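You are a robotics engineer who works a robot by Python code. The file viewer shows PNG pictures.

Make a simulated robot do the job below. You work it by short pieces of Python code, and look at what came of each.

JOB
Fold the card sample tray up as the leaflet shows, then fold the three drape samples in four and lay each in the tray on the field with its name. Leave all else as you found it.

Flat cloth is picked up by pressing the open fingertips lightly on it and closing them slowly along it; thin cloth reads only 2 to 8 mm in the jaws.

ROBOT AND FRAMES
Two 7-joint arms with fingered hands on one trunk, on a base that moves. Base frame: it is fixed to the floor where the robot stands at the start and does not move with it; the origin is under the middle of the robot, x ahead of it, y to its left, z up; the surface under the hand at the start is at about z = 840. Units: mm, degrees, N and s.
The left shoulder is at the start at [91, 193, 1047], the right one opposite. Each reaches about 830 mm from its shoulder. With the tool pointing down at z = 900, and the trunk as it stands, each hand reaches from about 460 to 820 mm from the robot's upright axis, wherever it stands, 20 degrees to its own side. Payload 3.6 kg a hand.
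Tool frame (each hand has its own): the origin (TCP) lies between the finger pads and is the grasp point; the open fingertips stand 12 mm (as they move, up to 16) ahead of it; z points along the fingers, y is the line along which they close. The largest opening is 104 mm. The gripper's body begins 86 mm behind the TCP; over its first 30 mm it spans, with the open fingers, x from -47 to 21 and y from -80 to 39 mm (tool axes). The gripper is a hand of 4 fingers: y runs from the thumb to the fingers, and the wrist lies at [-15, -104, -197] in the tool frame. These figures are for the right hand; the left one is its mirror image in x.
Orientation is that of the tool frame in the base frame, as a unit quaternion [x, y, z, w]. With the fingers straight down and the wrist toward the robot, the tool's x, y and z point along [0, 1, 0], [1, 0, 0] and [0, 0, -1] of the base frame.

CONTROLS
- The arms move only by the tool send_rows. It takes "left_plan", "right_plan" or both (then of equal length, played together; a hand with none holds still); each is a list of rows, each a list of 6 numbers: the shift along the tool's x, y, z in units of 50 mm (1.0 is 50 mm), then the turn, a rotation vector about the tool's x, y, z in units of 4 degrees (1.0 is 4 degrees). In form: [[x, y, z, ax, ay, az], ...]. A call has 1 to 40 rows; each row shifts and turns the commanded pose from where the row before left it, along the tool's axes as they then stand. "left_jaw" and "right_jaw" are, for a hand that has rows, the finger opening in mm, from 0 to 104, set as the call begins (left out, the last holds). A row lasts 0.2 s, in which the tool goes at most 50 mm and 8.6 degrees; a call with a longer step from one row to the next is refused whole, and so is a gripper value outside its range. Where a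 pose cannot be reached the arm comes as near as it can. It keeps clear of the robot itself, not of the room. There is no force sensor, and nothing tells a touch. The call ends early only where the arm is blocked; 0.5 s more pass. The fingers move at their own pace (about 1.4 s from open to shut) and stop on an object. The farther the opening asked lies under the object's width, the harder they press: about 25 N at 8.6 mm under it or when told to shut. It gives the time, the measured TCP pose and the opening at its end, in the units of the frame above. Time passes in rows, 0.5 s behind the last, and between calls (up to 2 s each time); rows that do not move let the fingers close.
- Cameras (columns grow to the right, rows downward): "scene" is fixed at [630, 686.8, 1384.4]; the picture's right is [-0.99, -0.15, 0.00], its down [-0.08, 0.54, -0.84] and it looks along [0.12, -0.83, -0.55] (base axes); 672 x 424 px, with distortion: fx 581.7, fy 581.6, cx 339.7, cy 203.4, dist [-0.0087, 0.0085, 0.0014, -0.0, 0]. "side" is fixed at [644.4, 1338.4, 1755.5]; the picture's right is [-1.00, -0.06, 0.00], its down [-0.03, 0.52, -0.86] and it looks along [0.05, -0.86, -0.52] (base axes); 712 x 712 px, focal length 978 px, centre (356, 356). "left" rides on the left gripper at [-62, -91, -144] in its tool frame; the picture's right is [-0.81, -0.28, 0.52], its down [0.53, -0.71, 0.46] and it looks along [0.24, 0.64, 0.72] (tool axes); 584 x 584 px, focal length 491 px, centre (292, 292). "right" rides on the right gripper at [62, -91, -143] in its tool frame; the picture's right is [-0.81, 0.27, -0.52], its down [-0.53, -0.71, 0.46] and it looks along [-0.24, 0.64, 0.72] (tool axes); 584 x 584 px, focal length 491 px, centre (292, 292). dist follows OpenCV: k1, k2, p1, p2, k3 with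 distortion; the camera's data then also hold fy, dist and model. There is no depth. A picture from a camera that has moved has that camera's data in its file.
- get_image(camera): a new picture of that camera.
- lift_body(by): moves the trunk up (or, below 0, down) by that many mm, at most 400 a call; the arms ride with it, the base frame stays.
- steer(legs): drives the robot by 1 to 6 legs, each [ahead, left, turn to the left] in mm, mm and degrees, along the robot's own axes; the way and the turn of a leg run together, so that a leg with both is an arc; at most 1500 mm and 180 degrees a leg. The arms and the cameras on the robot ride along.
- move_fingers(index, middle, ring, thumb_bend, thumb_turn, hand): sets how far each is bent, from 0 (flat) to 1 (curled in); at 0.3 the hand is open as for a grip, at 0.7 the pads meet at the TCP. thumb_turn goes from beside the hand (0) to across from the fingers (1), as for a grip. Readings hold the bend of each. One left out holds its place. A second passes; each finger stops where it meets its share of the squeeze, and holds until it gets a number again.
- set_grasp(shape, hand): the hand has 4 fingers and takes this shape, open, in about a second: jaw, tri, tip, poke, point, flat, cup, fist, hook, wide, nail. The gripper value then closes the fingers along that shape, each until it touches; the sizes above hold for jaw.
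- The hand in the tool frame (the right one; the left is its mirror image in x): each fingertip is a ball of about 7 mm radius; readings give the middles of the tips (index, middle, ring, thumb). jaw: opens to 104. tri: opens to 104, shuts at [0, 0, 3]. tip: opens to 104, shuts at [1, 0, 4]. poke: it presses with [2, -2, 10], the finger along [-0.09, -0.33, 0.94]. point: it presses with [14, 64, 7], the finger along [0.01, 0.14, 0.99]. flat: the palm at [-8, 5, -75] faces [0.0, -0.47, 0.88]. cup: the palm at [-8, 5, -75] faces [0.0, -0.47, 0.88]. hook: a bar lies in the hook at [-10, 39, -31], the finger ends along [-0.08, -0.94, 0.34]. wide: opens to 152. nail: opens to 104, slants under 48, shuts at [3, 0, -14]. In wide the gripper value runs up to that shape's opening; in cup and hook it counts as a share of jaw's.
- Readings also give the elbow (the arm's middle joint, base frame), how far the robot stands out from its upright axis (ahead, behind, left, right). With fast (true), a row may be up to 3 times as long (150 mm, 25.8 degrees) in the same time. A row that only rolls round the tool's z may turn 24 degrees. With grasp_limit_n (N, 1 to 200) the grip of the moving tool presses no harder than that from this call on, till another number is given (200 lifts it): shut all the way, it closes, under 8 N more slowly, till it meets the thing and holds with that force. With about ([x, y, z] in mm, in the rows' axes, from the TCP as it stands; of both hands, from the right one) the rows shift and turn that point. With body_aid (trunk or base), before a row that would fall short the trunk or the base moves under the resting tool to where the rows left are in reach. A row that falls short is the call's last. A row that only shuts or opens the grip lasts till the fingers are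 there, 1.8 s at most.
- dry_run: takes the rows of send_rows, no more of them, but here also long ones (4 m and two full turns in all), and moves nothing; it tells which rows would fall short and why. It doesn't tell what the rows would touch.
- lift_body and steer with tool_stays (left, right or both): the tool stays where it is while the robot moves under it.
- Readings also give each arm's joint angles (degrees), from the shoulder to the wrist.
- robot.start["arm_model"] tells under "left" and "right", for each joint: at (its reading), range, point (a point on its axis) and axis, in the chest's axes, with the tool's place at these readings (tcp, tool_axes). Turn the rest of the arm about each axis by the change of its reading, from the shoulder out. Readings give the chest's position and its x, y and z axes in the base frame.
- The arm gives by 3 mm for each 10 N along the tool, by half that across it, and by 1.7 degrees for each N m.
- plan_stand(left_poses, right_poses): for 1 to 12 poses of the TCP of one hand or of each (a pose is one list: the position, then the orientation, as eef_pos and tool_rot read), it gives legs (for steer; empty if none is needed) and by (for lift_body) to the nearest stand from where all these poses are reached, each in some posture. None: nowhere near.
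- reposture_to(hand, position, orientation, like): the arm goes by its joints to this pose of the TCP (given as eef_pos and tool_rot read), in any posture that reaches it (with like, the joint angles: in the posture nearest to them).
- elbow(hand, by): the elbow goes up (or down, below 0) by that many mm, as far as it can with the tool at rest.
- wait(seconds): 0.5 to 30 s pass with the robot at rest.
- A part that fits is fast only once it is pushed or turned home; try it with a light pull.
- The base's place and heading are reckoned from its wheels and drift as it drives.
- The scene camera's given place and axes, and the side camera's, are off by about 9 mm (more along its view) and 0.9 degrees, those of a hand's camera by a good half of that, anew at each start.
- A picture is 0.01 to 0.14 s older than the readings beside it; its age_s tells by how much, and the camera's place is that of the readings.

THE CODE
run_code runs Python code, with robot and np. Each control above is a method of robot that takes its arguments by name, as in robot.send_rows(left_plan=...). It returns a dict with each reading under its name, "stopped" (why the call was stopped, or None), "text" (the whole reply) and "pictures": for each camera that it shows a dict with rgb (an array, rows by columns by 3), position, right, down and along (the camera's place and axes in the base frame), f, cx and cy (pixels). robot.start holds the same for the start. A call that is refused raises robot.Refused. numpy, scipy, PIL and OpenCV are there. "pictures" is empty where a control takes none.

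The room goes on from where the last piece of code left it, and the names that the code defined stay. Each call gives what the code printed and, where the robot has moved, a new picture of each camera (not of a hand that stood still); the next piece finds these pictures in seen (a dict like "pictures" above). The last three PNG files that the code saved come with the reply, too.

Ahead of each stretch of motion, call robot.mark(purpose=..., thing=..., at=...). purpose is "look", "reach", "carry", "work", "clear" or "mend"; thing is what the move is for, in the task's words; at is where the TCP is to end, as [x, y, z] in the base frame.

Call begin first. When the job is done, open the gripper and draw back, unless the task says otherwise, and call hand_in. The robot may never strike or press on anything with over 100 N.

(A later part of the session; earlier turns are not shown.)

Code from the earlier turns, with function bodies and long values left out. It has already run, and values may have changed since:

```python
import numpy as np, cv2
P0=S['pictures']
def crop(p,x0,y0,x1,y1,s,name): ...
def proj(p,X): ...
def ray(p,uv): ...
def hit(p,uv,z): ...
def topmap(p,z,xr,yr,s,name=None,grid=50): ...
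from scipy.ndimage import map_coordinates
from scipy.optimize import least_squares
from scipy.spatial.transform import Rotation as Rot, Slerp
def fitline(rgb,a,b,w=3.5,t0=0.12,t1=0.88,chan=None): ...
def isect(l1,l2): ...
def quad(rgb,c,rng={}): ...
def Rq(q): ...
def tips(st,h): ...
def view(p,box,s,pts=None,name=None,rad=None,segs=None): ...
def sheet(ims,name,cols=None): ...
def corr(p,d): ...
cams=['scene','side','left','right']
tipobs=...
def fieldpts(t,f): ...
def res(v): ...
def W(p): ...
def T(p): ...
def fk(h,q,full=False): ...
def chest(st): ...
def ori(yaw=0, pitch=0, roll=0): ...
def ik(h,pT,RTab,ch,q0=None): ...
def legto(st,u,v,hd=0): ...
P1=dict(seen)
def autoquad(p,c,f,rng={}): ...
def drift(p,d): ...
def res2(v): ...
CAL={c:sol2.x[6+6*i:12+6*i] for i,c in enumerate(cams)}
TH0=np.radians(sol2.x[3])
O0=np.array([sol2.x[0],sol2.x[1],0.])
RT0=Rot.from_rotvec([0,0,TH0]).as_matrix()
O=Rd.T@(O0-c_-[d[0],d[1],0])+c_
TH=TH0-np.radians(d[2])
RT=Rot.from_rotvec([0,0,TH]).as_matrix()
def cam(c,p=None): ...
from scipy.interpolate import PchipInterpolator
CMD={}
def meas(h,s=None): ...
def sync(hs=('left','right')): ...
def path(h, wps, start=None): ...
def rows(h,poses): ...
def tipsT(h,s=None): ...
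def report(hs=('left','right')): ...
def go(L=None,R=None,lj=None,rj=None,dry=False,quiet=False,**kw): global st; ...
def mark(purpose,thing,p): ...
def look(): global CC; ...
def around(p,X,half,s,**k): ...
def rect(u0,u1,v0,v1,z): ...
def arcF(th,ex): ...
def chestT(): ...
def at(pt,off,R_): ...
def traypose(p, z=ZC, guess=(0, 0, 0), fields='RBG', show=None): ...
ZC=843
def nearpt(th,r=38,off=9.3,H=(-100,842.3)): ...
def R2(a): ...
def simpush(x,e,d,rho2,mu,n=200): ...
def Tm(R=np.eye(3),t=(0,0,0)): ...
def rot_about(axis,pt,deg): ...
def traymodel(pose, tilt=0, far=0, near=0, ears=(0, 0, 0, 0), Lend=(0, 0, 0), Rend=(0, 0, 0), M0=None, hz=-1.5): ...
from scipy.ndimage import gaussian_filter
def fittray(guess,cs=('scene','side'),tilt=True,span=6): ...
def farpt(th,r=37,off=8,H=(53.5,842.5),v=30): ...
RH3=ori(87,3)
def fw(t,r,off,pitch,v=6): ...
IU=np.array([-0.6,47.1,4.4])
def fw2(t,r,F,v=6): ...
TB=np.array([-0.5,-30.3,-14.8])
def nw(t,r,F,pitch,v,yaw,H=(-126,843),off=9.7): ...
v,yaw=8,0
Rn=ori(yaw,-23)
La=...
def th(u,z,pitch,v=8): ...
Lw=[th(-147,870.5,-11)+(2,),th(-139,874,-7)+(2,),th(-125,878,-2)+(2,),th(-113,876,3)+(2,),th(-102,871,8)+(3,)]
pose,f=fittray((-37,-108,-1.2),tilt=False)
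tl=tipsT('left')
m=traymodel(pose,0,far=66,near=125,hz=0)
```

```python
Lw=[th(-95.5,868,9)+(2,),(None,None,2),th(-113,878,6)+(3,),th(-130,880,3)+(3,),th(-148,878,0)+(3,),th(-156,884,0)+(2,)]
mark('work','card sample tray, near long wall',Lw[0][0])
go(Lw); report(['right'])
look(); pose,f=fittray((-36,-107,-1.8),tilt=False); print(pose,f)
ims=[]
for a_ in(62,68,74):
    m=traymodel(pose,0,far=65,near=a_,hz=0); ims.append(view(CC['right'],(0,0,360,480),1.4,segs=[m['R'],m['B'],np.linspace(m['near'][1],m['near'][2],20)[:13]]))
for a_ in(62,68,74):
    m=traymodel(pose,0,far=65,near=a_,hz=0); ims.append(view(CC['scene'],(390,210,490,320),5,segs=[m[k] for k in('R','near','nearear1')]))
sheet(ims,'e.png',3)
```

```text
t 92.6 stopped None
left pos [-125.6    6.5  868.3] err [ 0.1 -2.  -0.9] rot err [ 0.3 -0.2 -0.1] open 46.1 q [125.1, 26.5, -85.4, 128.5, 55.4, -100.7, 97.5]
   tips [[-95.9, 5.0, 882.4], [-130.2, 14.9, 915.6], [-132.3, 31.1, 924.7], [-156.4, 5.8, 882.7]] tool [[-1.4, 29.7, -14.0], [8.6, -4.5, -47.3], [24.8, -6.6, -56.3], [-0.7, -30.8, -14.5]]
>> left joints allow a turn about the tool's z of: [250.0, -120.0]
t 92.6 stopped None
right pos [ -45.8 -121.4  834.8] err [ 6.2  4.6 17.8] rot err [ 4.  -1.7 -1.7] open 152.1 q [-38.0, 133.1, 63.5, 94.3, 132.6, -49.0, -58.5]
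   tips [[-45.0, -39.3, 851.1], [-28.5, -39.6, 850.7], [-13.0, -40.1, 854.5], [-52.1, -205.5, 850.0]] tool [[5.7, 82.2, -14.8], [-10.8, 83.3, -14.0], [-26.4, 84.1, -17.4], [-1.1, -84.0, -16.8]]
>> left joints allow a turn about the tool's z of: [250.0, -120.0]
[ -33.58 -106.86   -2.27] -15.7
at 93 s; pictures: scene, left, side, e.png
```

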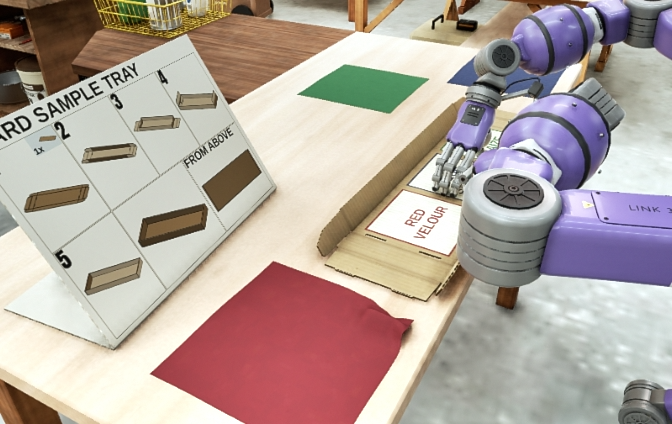

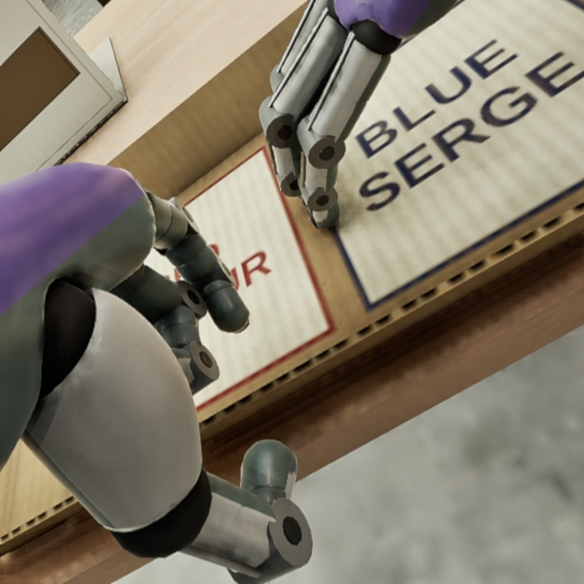

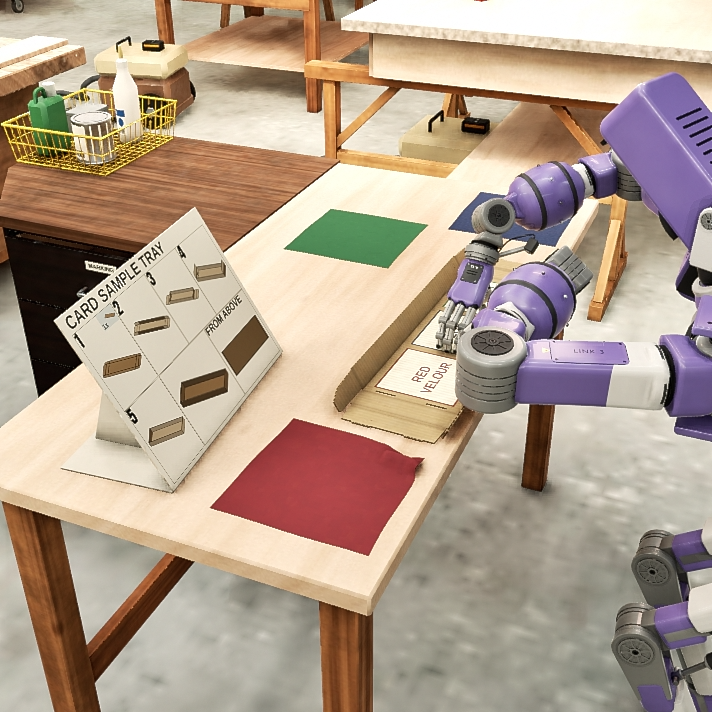

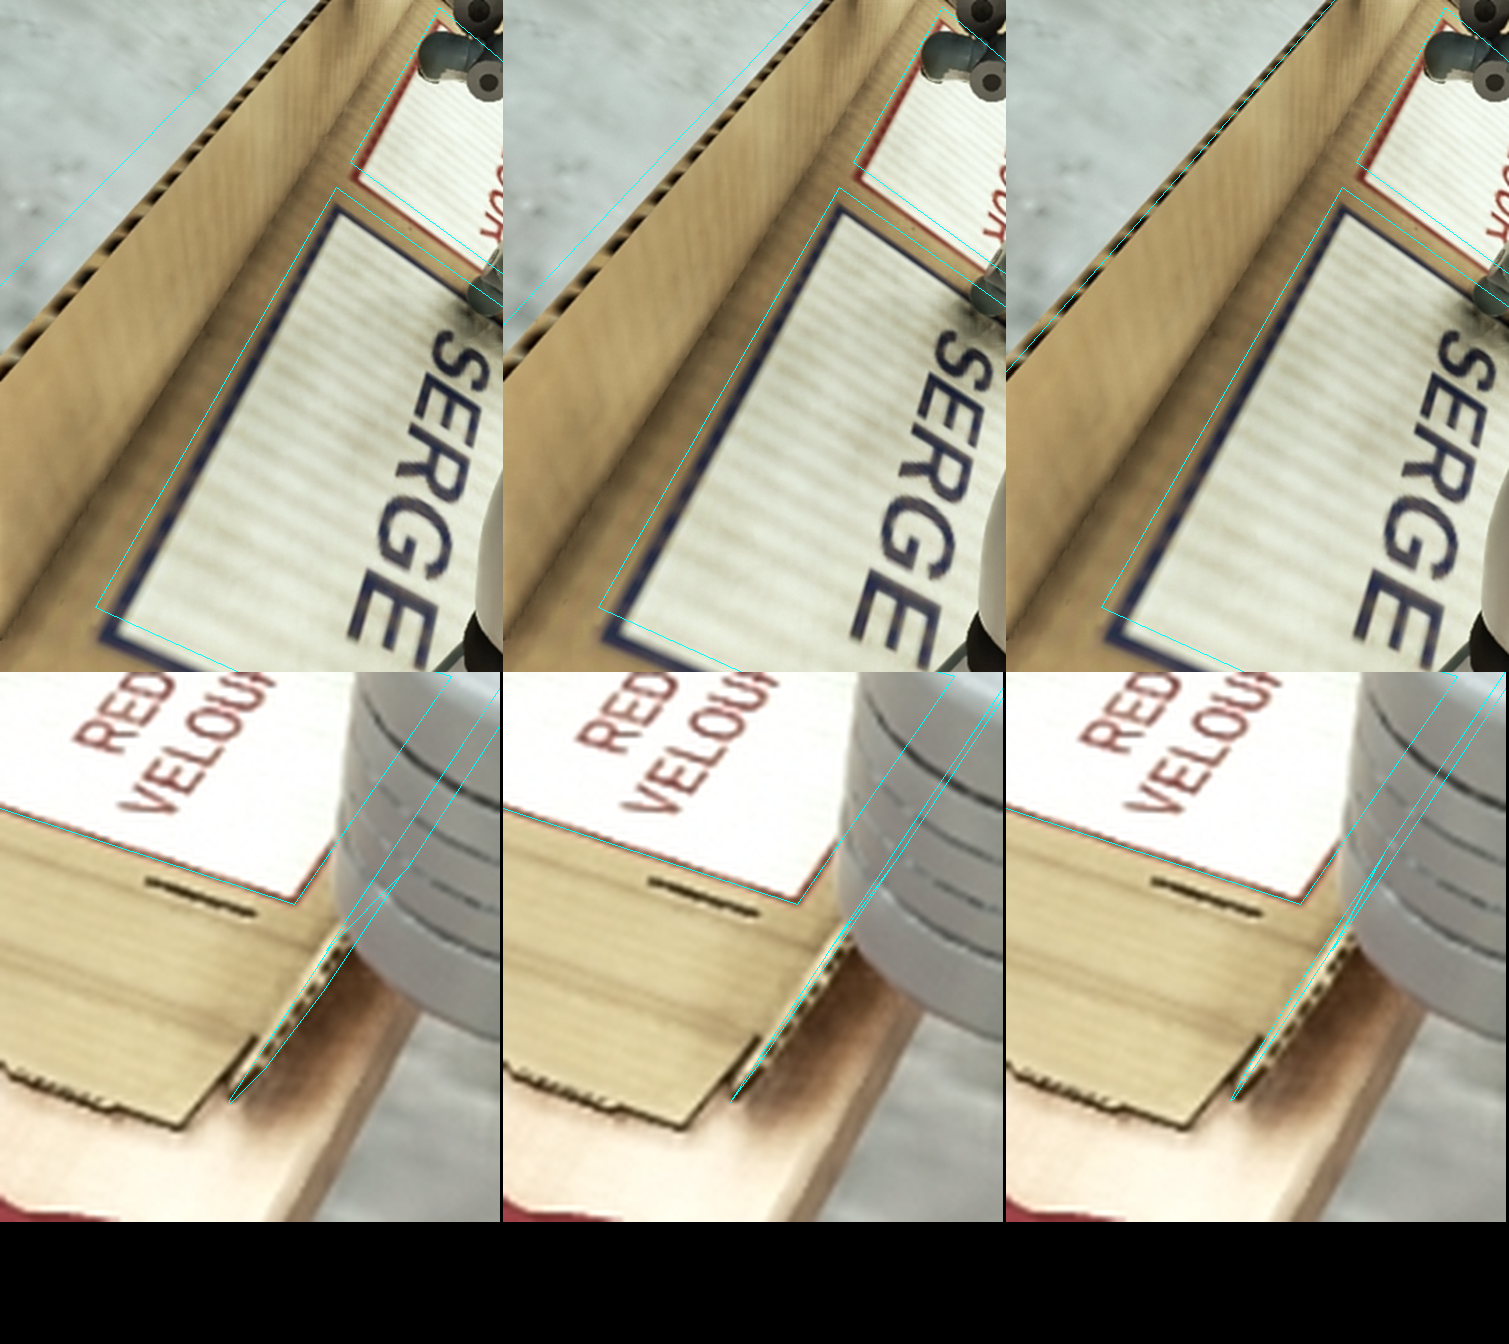

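```python
def TR_(p,ps=None):
    ps=pose if ps is None else ps
    return Rot.from_euler('z',ps[2],degrees=True).apply(np.array(p,float))+[ps[0],ps[1],ZC]
def earpt(phi,side,end,theta,s=24,t=52,off=10):
    a=np.radians(theta); f=np.radians(phi)
    d=np.array([side*np.cos(a),0,np.sin(a)]); m=np.array([-side*np.sin(a),0,np.cos(a)]); vh=np.array([0,end,0.])
    return TR_(np.array([87*side,244.5*end,0])+s*d+t*(np.cos(f)*vh+np.sin(f)*m)+off*(np.sin(f)*vh-np.cos(f)*m))
TU=np.array([0,-48,3.0]); RE=ori(-45,0)
p0=earpt(0,1,1,65,off=22); p0[2]=863
Lw=[((-122,15,905),ori(-3,0),2),((-30,130,925),ori(-28,0),4),(at(p0+[-6,0,42],IU,RE),RE,4),(at(p0,IU,RE),RE,3)]
Lw+=[(at(earpt(f,1,1,65),IU,RE),RE,2) for f in(20,55,90,128)]
Lb=[(at(earpt(f,1,1,65,off=12),IU,RE),RE,2) for f in(90,52)]
r=go(Lw+Lb,dry=True)
assert 'every row' in r['text']
mark('work','card sample tray, far left ear',Lw[-1][0])
go(Lw,[((-47,-124,825),RH3,6)],lj=80)
look(); m=traymodel(pose,0,far=65,near=68,ears=(128,0,0,0),hz=0)
a=view(CC['scene'],(300,160,480,320),4,segs=[m[k] for k in('R','farear1')])
sheet([a,view(CC['left'],(0,0,584,584),1.2)],'e.png',2)
```

```text
left rows 25 max step [46.8  6.3]
every row is in reach
left fingertips at the last pose, as now bent (base frame): [[715.0, 6.0, 898.0], [709.0, 41.0, 931.0], [722.0, 50.0, 940.0], [689.0, 61.0, 899.0]]
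t 97.5 stopped None
left pos [ -4.5 144.  890.1] err [-1.1 -0.9  1. ] rot err [ 0.2 -0.3  0.3] open 78.4 q [119.2, 51.9, -74.5, 101.4, 85.0, -64.2, 4.8]
   tips [[29.6, 111.0, 886.4], [-1.9, 153.1, 937.4], [8.0, 166.1, 946.5], [-38.2, 178.0, 886.9]] tool [[0.5, 47.5, 3.8], [8.6, -4.5, -47.3], [24.8, -6.6, -56.3], [0.4, -47.9, 3.1]]
right pos [ -43.3 -121.9  836.1] err [ 3.7  2.1 11.1] rot err [ 3.1 -1.2 -0.7] open 151.5 q [-38.5, 134.4, 63.7, 92.6, 132.9, -50.6, -59.3]
   tips [[-43.9, -39.6, 851.1], [-26.9, -40.4, 849.6], [-11.8, -39.8, 854.3], [-49.3, -206.4, 851.1]] tool [[5.7, 82.2, -14.8], [-11.3, 82.5, -13.0], [-26.4, 84.1, -17.4], [0.3, -84.6, -15.3]]
>> left joints allow a turn about the tool's z of: [110.0, -190.0]
>> right joints allow a turn about the tool's z of: [30.0, -40.0]
at 97 s; pictures: scene, left, side, e.png
```

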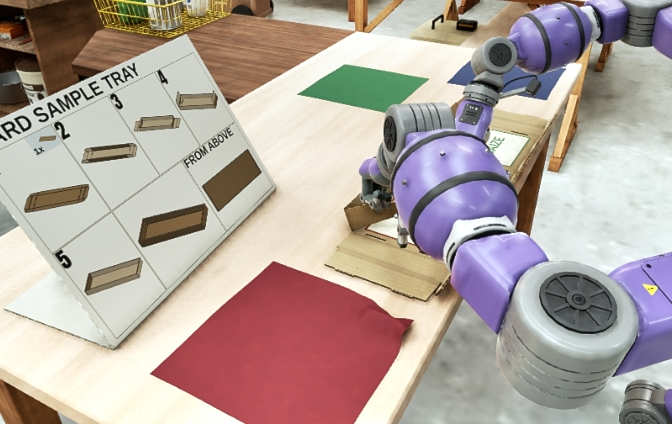

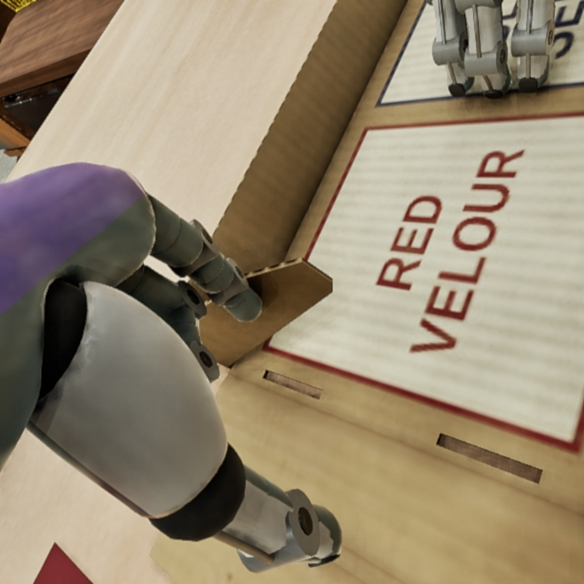

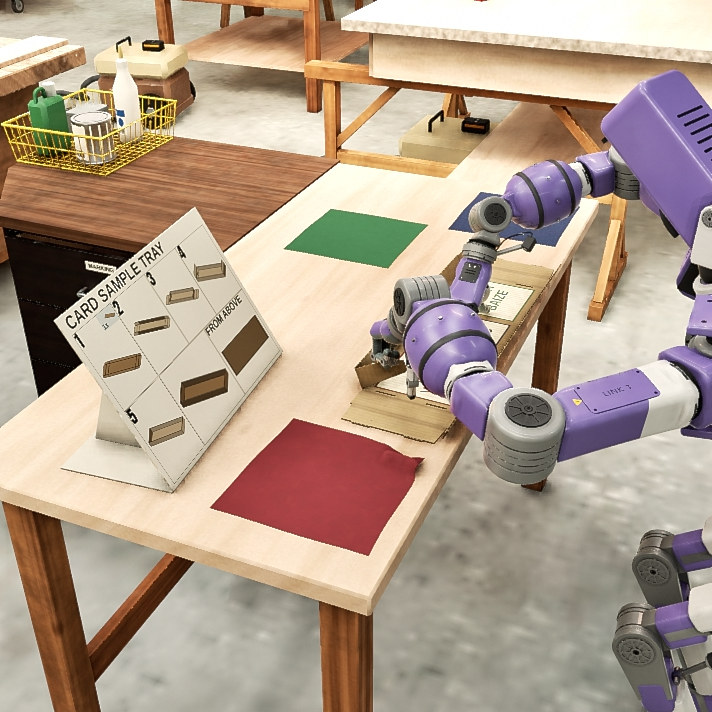

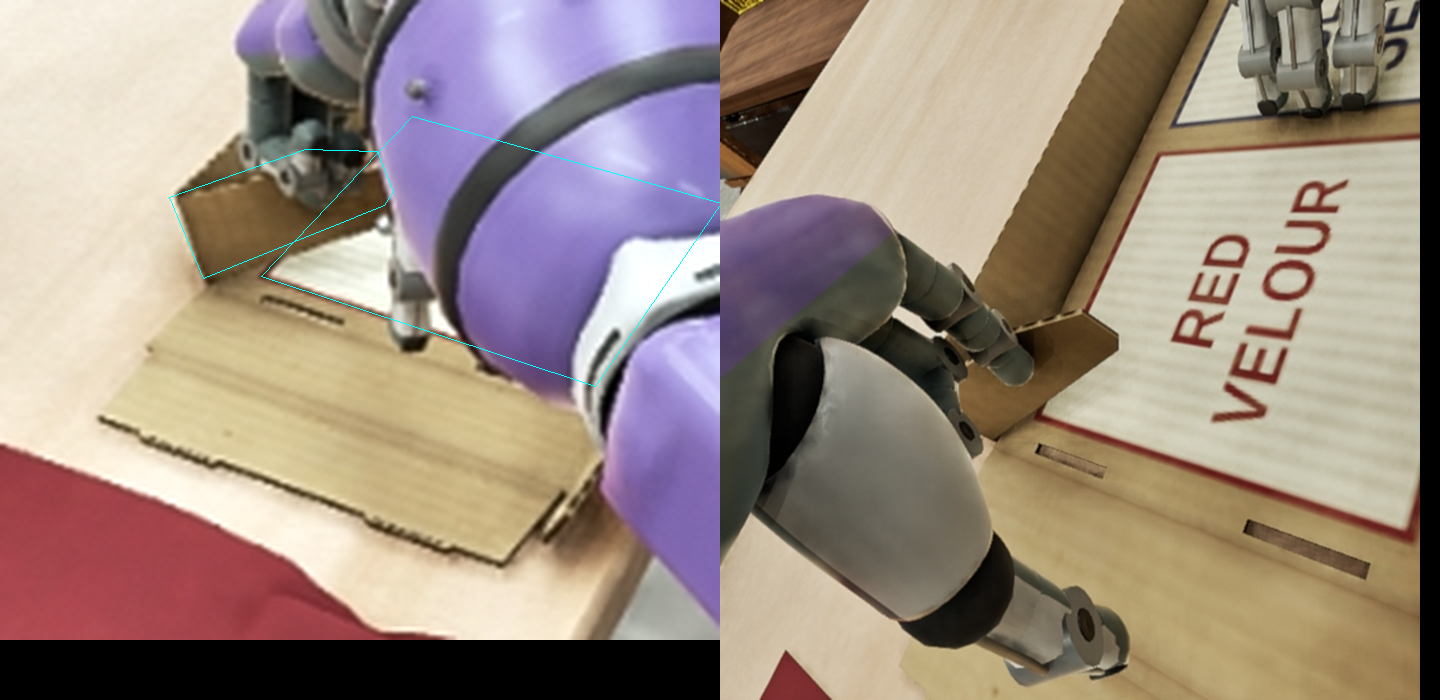

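```python
p1=earpt(0,-1,1,68,off=22); p1[2]=863
Lw=Lb+[(Lb[-1][0]+[-12,8,30],RE,2),(at(p1+[4,0,40],TU,RE),RE,4),(at(p1,TU,RE),RE,3)]
Lw+=[(at(earpt(f,-1,1,68),TU,RE),RE,2) for f in(20,55,90,131)]
Lw+=[(at(earpt(f,-1,1,68,off=12),TU,RE),RE,2) for f in(92,52)]
r=go(Lw,dry=True)
assert 'every row' in r['text']
mark('work','card sample tray, near left ear',Lw[-3][0])
go(Lw)
look(); pose,f=fittray(pose,tilt=False); print(pose,f); m=traymodel(pose,0,far=65,near=68,ears=(65,65,0,0),hz=0)
a=view(CC['scene'],(300,160,480,320),4,segs=[m[k] for k in('R','farear1','nearear1')])
sheet([a,view(CC['left'],(0,0,584,584),1.2,segs=[m[k] for k in('R','farear1','nearear1')])],'e.png',2)
```

```text
left rows 25 max step [38.5  0. ]
every row is in reach
left fingertips at the last pose, as now bent (base frame): [[641.0, -46.0, 877.0], [627.0, 4.0, 928.0], [640.0, 13.0, 937.0], [600.0, 40.0, 878.0]]
t 103.0 stopped None
left pos [-54.1 145.4 881.8] err [-1.  -2.1  1. ] rot err [ 0.1 -0.4 -0.3] open 77.2 q [118.1, 58.8, -75.4, 114.1, 83.0, -62.6, 11.0]
   tips [[-20.4, 112.0, 878.2], [-51.5, 154.6, 929.1], [-41.5, 167.5, 938.2], [-87.5, 179.8, 878.5]] tool [[0.5, 47.5, 3.8], [8.6, -4.5, -47.3], [24.8, -6.6, -56.3], [0.4, -47.9, 3.1]]
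>> left joints allow a turn about the tool's z of: [170.0, -160.0]
[ -33.71 -106.34   -2.28] -8.3
at 103 s; pictures: scene, left, side, e.png
```

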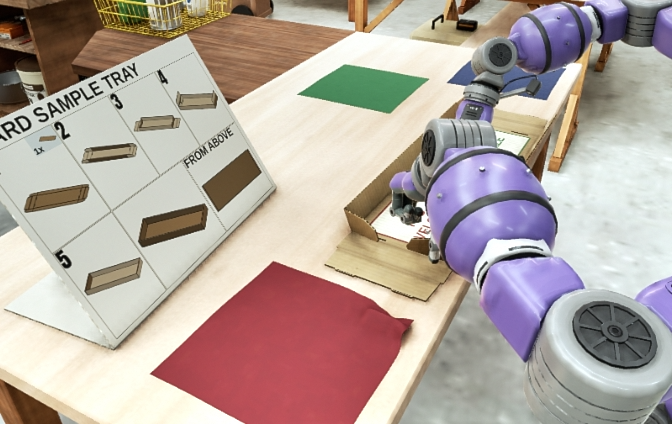

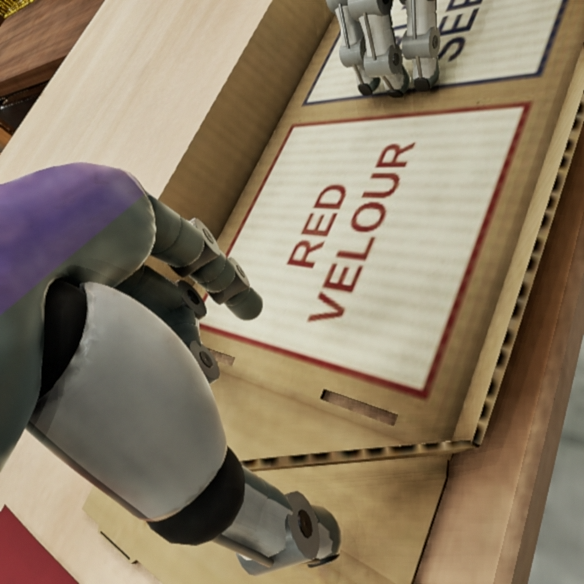

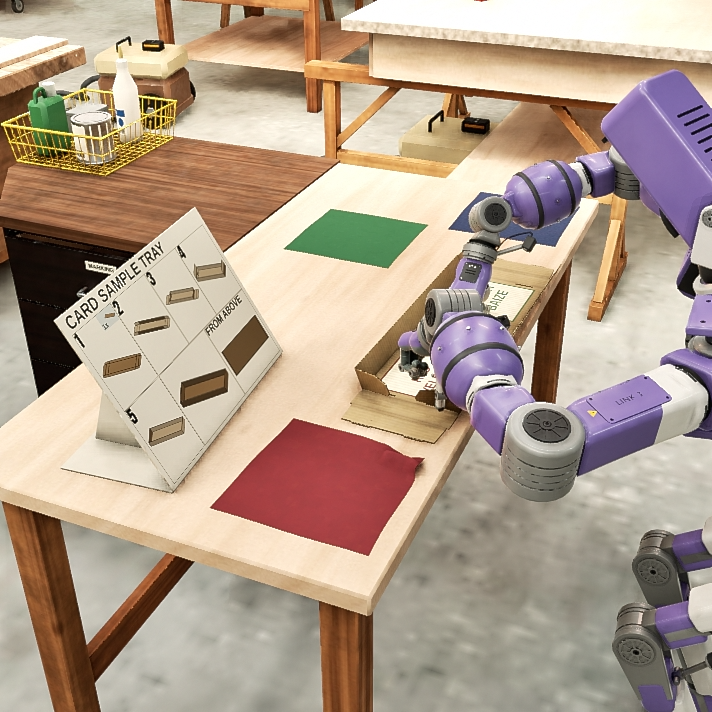

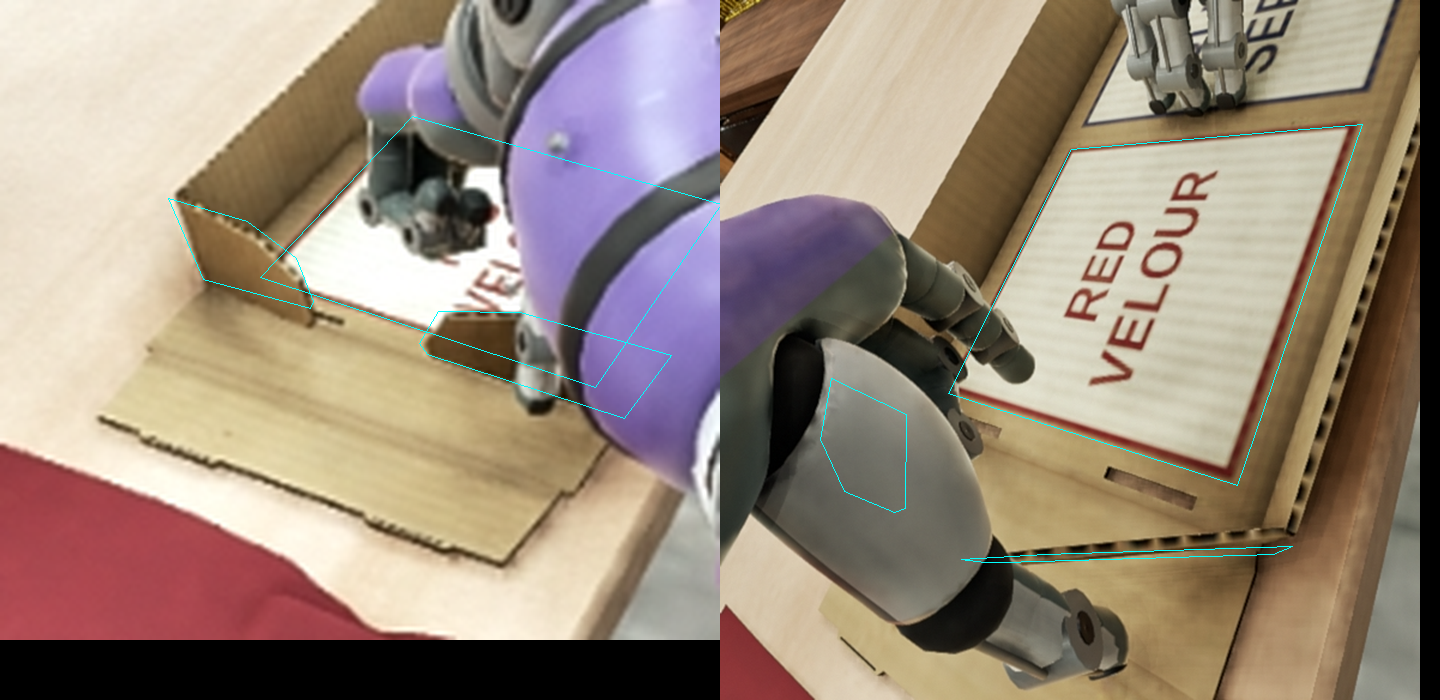

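```python
RLh=ori(-90,0); RER=ori(45,0)
Rw=[((-45,-123,839),ori(87,1),4),((-45,-125,900),ori(87,0),3),((-20,-400,925),ori(55,0),8)]
Lw=[(None,None,3),((-56,147,922),RE,3),((-95,-100,915),RLh,9),((-105,-106,862),RLh,4),((-161,-106,862),RLh,7)]
r=go(Lw,Rw,dry=True)
assert 'every row' in r['text']
mark('carry','card sample tray, end flaps over the table edge',Lw[-1][0])
go(Lw,Rw,lj=104)
look(); pose,f=fittray((-76,-106,0),tilt=False); print(pose,f)
```

```text
left rows 26 max step [40.7  5. ]
right rows 26 max step [57.  4.]
every row is in reach
left fingertips at the last pose, as now bent (base frame): [[418.0, -250.0, 857.0], [443.0, -205.0, 908.0], [459.0, -208.0, 917.0], [450.0, -161.0, 858.0]]
right fingertips at the last pose, as now bent (base frame): [[533.0, -477.0, 940.0], [543.0, -490.0, 938.0], [553.0, -502.0, 942.0], [401.0, -578.0, 941.0]]
right rows 26 max step [57.  4.]
Traceback (most recent call last):
  File "code65", line 8, in <module>
    go(Lw,Rw,lj=104)
    ~~^^^^^^^^^^^^^^
  File "code13", line 48, in go
    st=robot.send_rows(**a)
Refused: row 14 steps farther than a row can; nothing moved
at 103 s; pictures: scene, side
```

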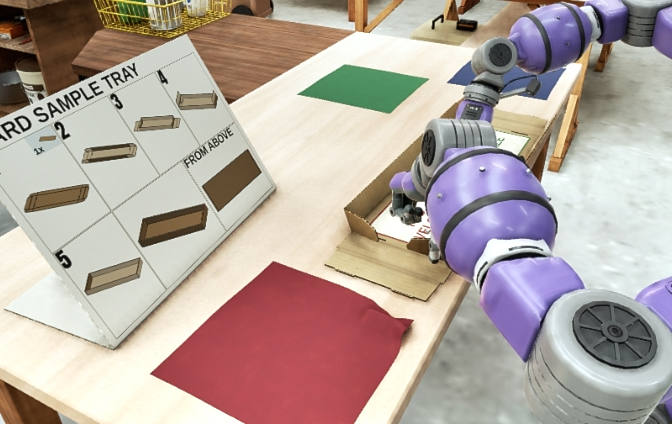

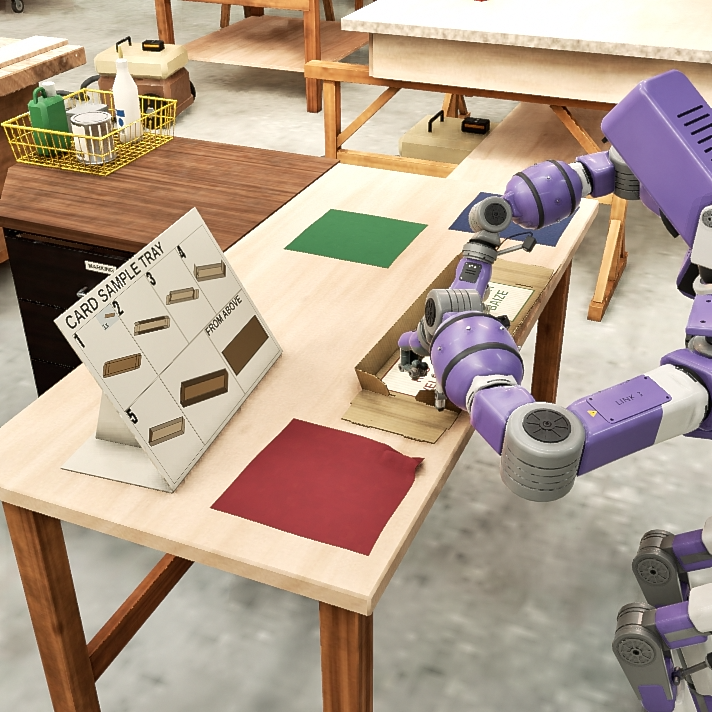

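```python
from scipy.interpolate import CubicHermiteSpline
def path(h,wps,start=None):
    p0,R0_=start or CMD[h]; ts=[0];P=[p0];Rs=[R0_]
    for p,R,n in wps:
        ts.append(ts[-1]+n); P.append(P[-1] if p is None else np.array(p,float)); Rs.append(Rs[-1] if R is None else R)
    tt=np.arange(1,ts[-1]+1); P=np.array(P)
    D=PchipInterpolator(ts,P).derivative()(ts) if len(ts)>2 else np.zeros_like(P)
    D[0]=0.6*(P[1]-P[0])/ts[1]; D[-1]=0.6*(P[-1]-P[-2])/(ts[-1]-ts[-2])
    return list(zip(CubicHermiteSpline(ts,P,D)(tt),Slerp(ts,Rot.from_matrix(Rs))(tt).as_matrix()))
go(Lw,Rw,lj=104)
look(); pose,f=fittray((-76,-106,0),tilt=False); print(pose,f)
```

```text
t 109.1 stopped None
left pos [-162.  -107.8  858.8] err [-1.  -1.8 -3.2] rot err [ 0.2 -0.3 -0.1] open 97.8 q [118.1, 20.9, -79.3, 109.1, 87.4, -63.0, -2.7]
   tips [[-162.6, -165.3, 856.3], [-153.6, -103.5, 906.2], [-137.5, -101.5, 915.3], [-161.4, -47.7, 858.0]] tool [[-0.5, 57.5, 2.3], [8.6, -4.5, -47.3], [24.8, -6.6, -56.3], [0.5, -60.1, 1.0]]
right pos [ -18.  -398.3  926. ] err [2.  1.7 1. ] rot err [-0.1 -0.1  0.2] open 152.0 q [-25.0, 114.6, 60.3, 68.5, 133.3, -71.6, -60.1]
   tips [[24.2, -327.5, 940.7], [38.4, -336.9, 939.0], [51.7, -344.2, 943.4], [-66.5, -467.5, 941.4]] tool [[5.7, 82.2, -14.8], [-11.3, 82.5, -13.0], [-26.4, 84.1, -17.4], [0.3, -84.6, -15.3]]
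>> left joints allow a turn about the tool's z of: [160.0, -180.0]
>> right joints allow a turn about the tool's z of: [190.0, -40.0]
[ -79.91 -102.67    0.18] -9.5
at 112 s; pictures: scene, right, left, side
```

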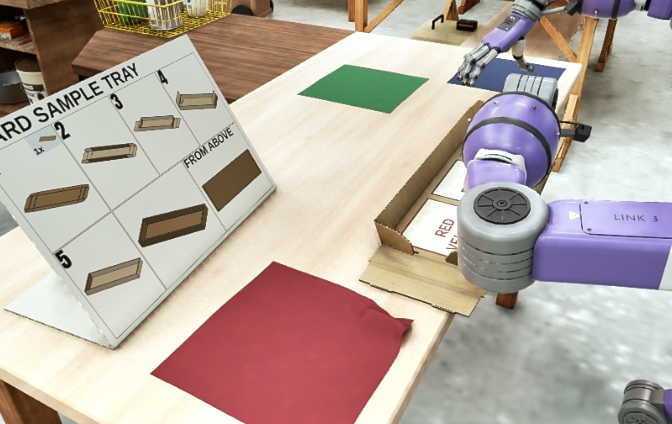

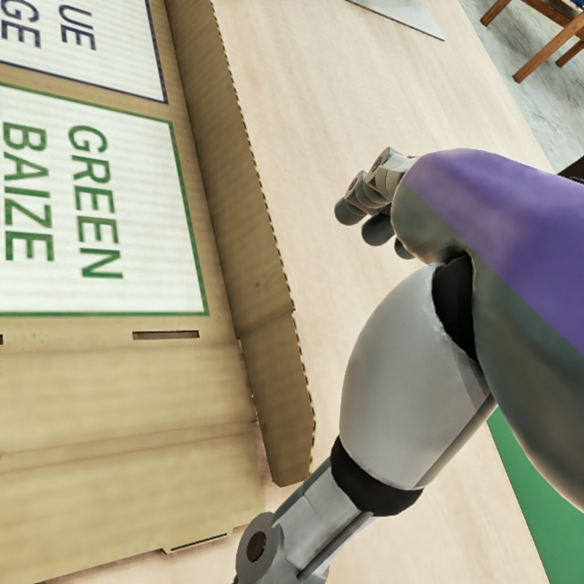

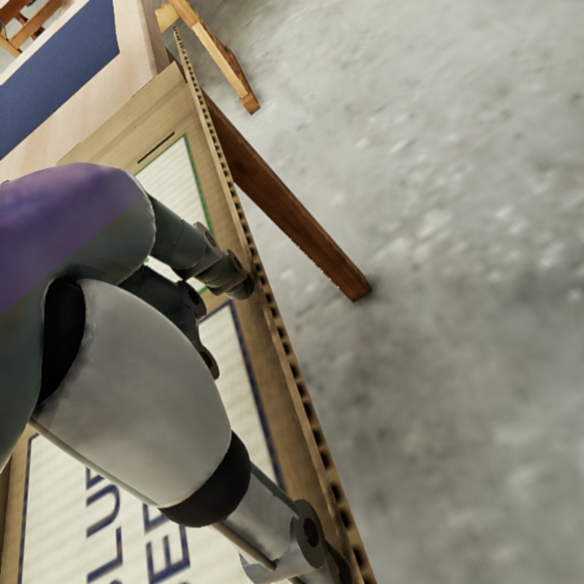

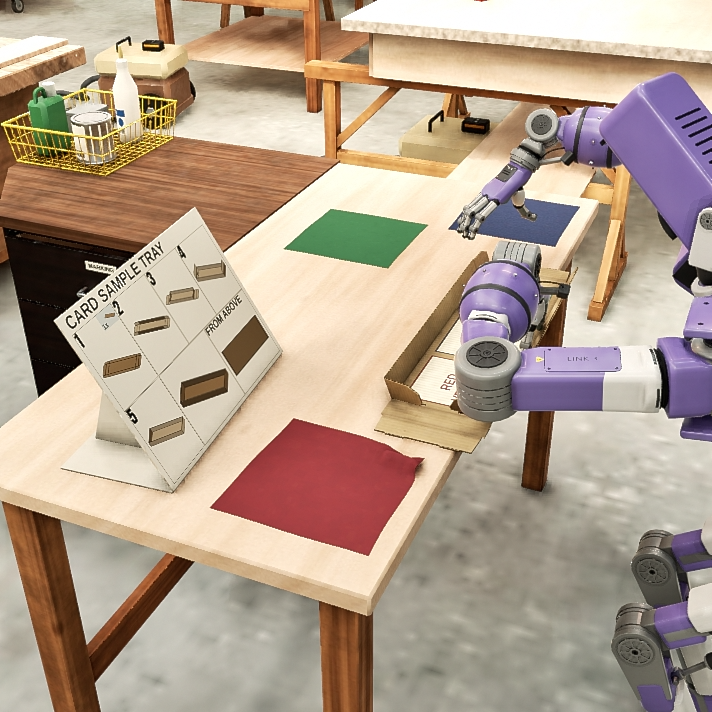

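```python
print('right cam',fittray(pose,cs=('right',),tilt=False)); print('left cam',fittray(pose,cs=('left',),tilt=False))
m=traymodel(pose,0,far=65,near=68,ears=(62,62,0,0),hz=0)
sheet([view(CC['right'],(0,0,584,584),1.3,segs=[m[k] for k in('G','farear-1','R_in')]),view(CC['scene'],(340,160,520,340),4,segs=[m[k] for k in('R','farear1','nearear1','Lin')])],'e.png',2)
p0=earpt(0,1,-1,65,off=22); p0[2]=863
p1=earpt(0,-1,-1,68,off=22); p1[2]=863
Rw=[(at(p0+[0,0,40],IU,RER),RER,4),(at(p0,IU,RER),RER,3)]+[(at(earpt(f,1,-1,65),IU,RER),RER,2) for f in(20,55,90,131)]+[(at(earpt(f,1,-1,65,off=12),IU,RER),RER,2) for f in(92,52)]
Rw2=[(Rw[-1][0]+[-12,-8,30],RER,2),(at(p1+[4,0,40],TU,RER),RER,4),(at(p1,TU,RER),RER,3)]+[(at(earpt(f,-1,-1,68),TU,RER),RER,2) for f in(20,55,90,131)]+[(at(earpt(f,-1,-1,68,off=12),TU,RER),RER,2) for f in(92,52)]
r=go(None,Rw+Rw2,dry=True)
```

```text
right cam (array([ -80.62, -109.02,    0.23]), np.float64(-11.6))
left cam (array([ -78.53, -102.6 ,    0.13]), np.float64(-6.1))
right rows 40 max step [39.5  2.5]
every row is in reach
right fingertips at the last pose, as now bent (base frame): [[471.0, -416.0, 896.0], [479.0, -431.0, 894.0], [487.0, -445.0, 898.0], [324.0, -493.0, 897.0]]
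at 115 s; pictures: scene, side, e.png
```

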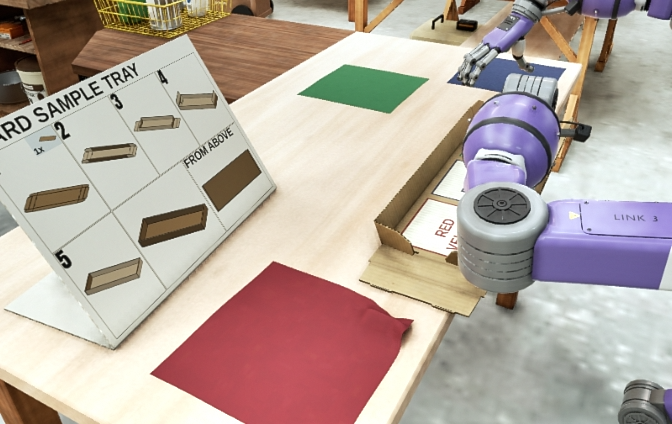

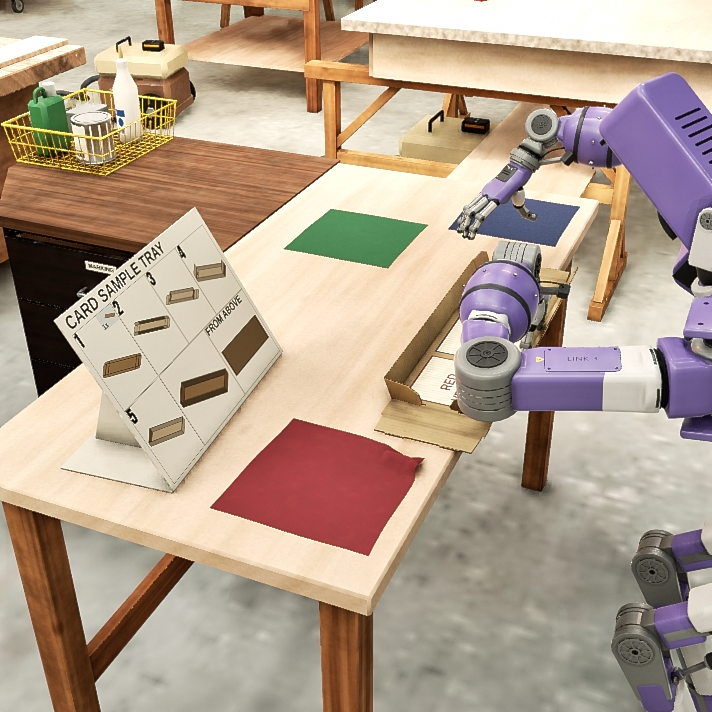

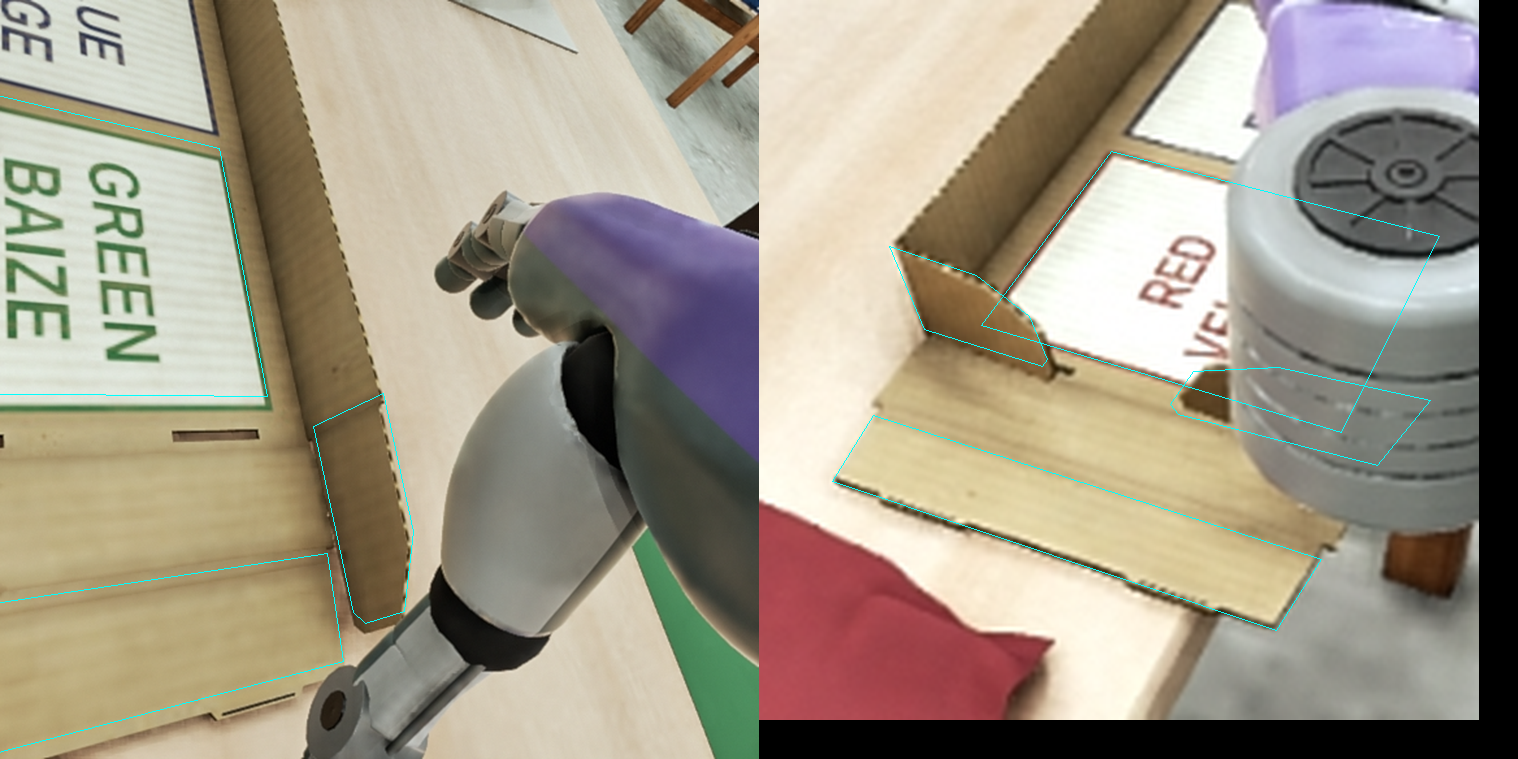

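```python
RAW={c:robot.get_image(camera=c)['pictures'][c] for c in cams}
def tocam(p,d,o,R):
    q=corr(p,d); q['position']=(q['position']-o)@R
    for k in('right','down','along'): q[k]=q[k]@R
    return q
def edges(ps,a=70.9,pitch=157.8,z=ZC):
    out=[]; Rz=Rot.from_euler('z',ps[2],degrees=True).as_matrix()
    for c in(pitch,0,-pitch):
        r=np.array(rect(-a,a,c-a,c+a,0))@Rz.T+[ps[0],ps[1],z]
        for i in range(4): out.append((r[i],r[i+1],np.array([0,c,0])@Rz.T+[ps[0],ps[1],z]))
    return out
def extract(q,ps,w):
    g=q['rgb'].astype(float); gm=g.mean(2); Hh,Ww=gm.shape; ob=[]
    for k,(a,b,c) in enumerate(edges(ps)):
        for t in np.linspace(0.1,0.9,9):
            X=a+(b-a)*t; u=proj(q,np.array([X,X+(b-a)*0.02,X+(c-X)*0.05]))
            if (u[:,0]<w+6).any() or (u[:,0]>Ww-w-6).any() or (u[:,1]<w+6).any() or (u[:,1]>Hh-w-6).any(): continue
            d=u[1]-u[0]; d/=np.linalg.norm(d); n=np.array([-d[1],d[0]]); n*=np.sign(n@(u[2]-u[0]))
            sc=abs(n@(u[2]-u[0]))/3.5  # px per mm
            ss=np.arange(-w,w,0.1); Q=u[0]+ss[:,None]*n; v=map_coordinates(gaussian_filter(gm,max(0.3,0.6*sc)),[Q[:,1],Q[:,0]],order=3); i=np.argmin(v)
            if i<3 or i>len(ss)-4: continue
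            pin=Q[i]+n*(3*sc+2); po=Q[i]-n*(3*sc+2)
            try: ci=g[int(round(pin[1])),int(round(pin[0]))]; co=g[int(round(po[1])),int(round(po[0]))]
            except IndexError: continue
            if ci.mean()>v[i]+35 and ci.min()>150 and ci[0]-ci[2]<45 and co[0]-co[2]>30: ob.append((k,Q[i]))
    return ob
VIEWS=[]
for c in cams:
    VIEWS.append((c,0,P0[c],extract(tocam(P0[c],CAL[c],O0,RT0),(0,0,0),3 if c in('scene','side') else 5)))
for c in('left','right'): VIEWS.append((c,1,P1[c],extract(tocam(P1[c],CAL[c],O,RT),(0,0,0),5)))
for c,ps in(('scene',pose),('side',pose),('left',(-78.5,-102.6,0.13)),('right',(-80.6,-109,0.23))):
    o,R=(O0,RT0) if c in('scene','side') else (O,RT)
    VIEWS.append((c,2,RAW[c],extract(tocam(RAW[c],CAL[c],o,R),ps,3 if c in('scene','side') else 6)))
print([(v[0],v[1],len(v[3])) for v in VIEWS])
def frame(x): return np.array([x[0],x[1],0]),Rot.from_euler('z',x[2],degrees=True).as_matrix()
def res3(v,verbose=False):
    D={c:v[6*i:6*i+6] for i,c in enumerate(cams)}; F0=frame(v[24:27]); F1=frame(v[27:30]); ps=v[30:33]; r=[]
    for j,(c,ep,p,ob) in enumerate(VIEWS):
        q=tocam(p,D[c],*(F0 if (ep==0 or c in('scene','side')) else F1))
        if c in('left','right'): q['position']=q['position']+v[35+3*j:38+3*j]
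        E=edges((0,0,0) if ep<2 else ps,v[33],v[34]); rr=[]
        for k,uv in ob:
            a,b,_=E[k]; n=np.cross(a-q['position'],b-q['position']); n/=np.linalg.norm(n); rr.append(ray(q,uv)@n*q['f']/0.6)
        r+=rr
        if verbose: print(c,ep,np.std(rr).round(2),v[35+3*j:38+3*j].round(1))
    r+=list(v[35:]/1.0)
    for c,X,uv,sg in tipobs: r+=list((proj(corr(P0[c],D[c]),X[None])[0]-uv)/sg/(1 if c in('scene','side') else 1.3))
    for i,c in enumerate(cams):
        k=1 if i<2 else 0.6
        r+=list(D[c][:3]/(np.array([5,5,9])*k)); r+=list(D[c][3:]/(0.55*k))
    return np.array(r)
v0=np.r_[np.concatenate([CAL[c] for c in cams]),O0[:2],np.degrees(TH0),O[:2],np.degrees(TH),pose,70.9,157.8,np.zeros(3*len(VIEWS))]
s3=least_squares(res3,v0,loss='soft_l1',f_scale=1.5,x_scale='jac',max_nfev=25)
print(s3.x[:24].reshape(4,6).round(2)); print(s3.x[24:35].round(2),v0[24:35].round(2)); _=res3(s3.x,True)
```

```text
[('scene', 0, 103), ('side', 0, 102), ('left', 0, 49), ('right', 0, 68), ('left', 1, 58), ('right', 1, 43), ('scene', 2, 28), ('side', 2, 24), ('left', 2, 18), ('right', 2, 33)]
[[-5.03  5.63 -1.01  0.36  0.02  0.51]
 [-3.82  2.25 13.42 -0.05 -0.27  0.22]
 [ 8.41 -2.93  3.32  0.11 -0.13  0.27]
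 [ 1.39  2.44 -3.89 -0.15 -0.3   0.28]]
[ 6.2234e+02 -1.6082e+02 -1.9900e+01  6.2283e+02 -1.5839e+02 -1.9660e+01
 -7.8510e+01 -1.0586e+02  1.5000e-01  7.0730e+01  1.5849e+02] [ 6.2280e+02 -1.6109e+02 -1.9830e+01  6.2219e+02 -1.5917e+02 -1.9610e+01
 -7.9910e+01 -1.0267e+02  1.8000e-01  7.0900e+01  1.5780e+02]
scene 0 0.62 [-0.  0. -0.]
side 0 0.24 [-0. -0.  0.]
left 0 0.22 [ 0.3 -0.  -0.1]
right 0 0.15 [ 0.   0.3 -0. ]
left 1 0.25 [-0.2  0.3  0.9]
right 1 0.17 [ 0.3 -0.2  0.2]
scene 2 0.48 [0. 0. 0.]
side 2 0.26 [-0.  0. -0.]
left 2 0.28 [-0.2 -1.   0.1]
right 2 0.17 [0.2 0.9 1.2]
at 119 s; pictures: none, as the robot has not moved
```

```python
CC=look() or CC
sheet([view(CC['scene'],(0,0,672,424),1.2),view(CC['side'],(100,200,712,600),1.2),view(CC['left'],(0,0,584,584),1),view(CC['right'],(0,0,584,584),1)],'e.png',2)
```

```text
at 123 s; pictures: e.png
```

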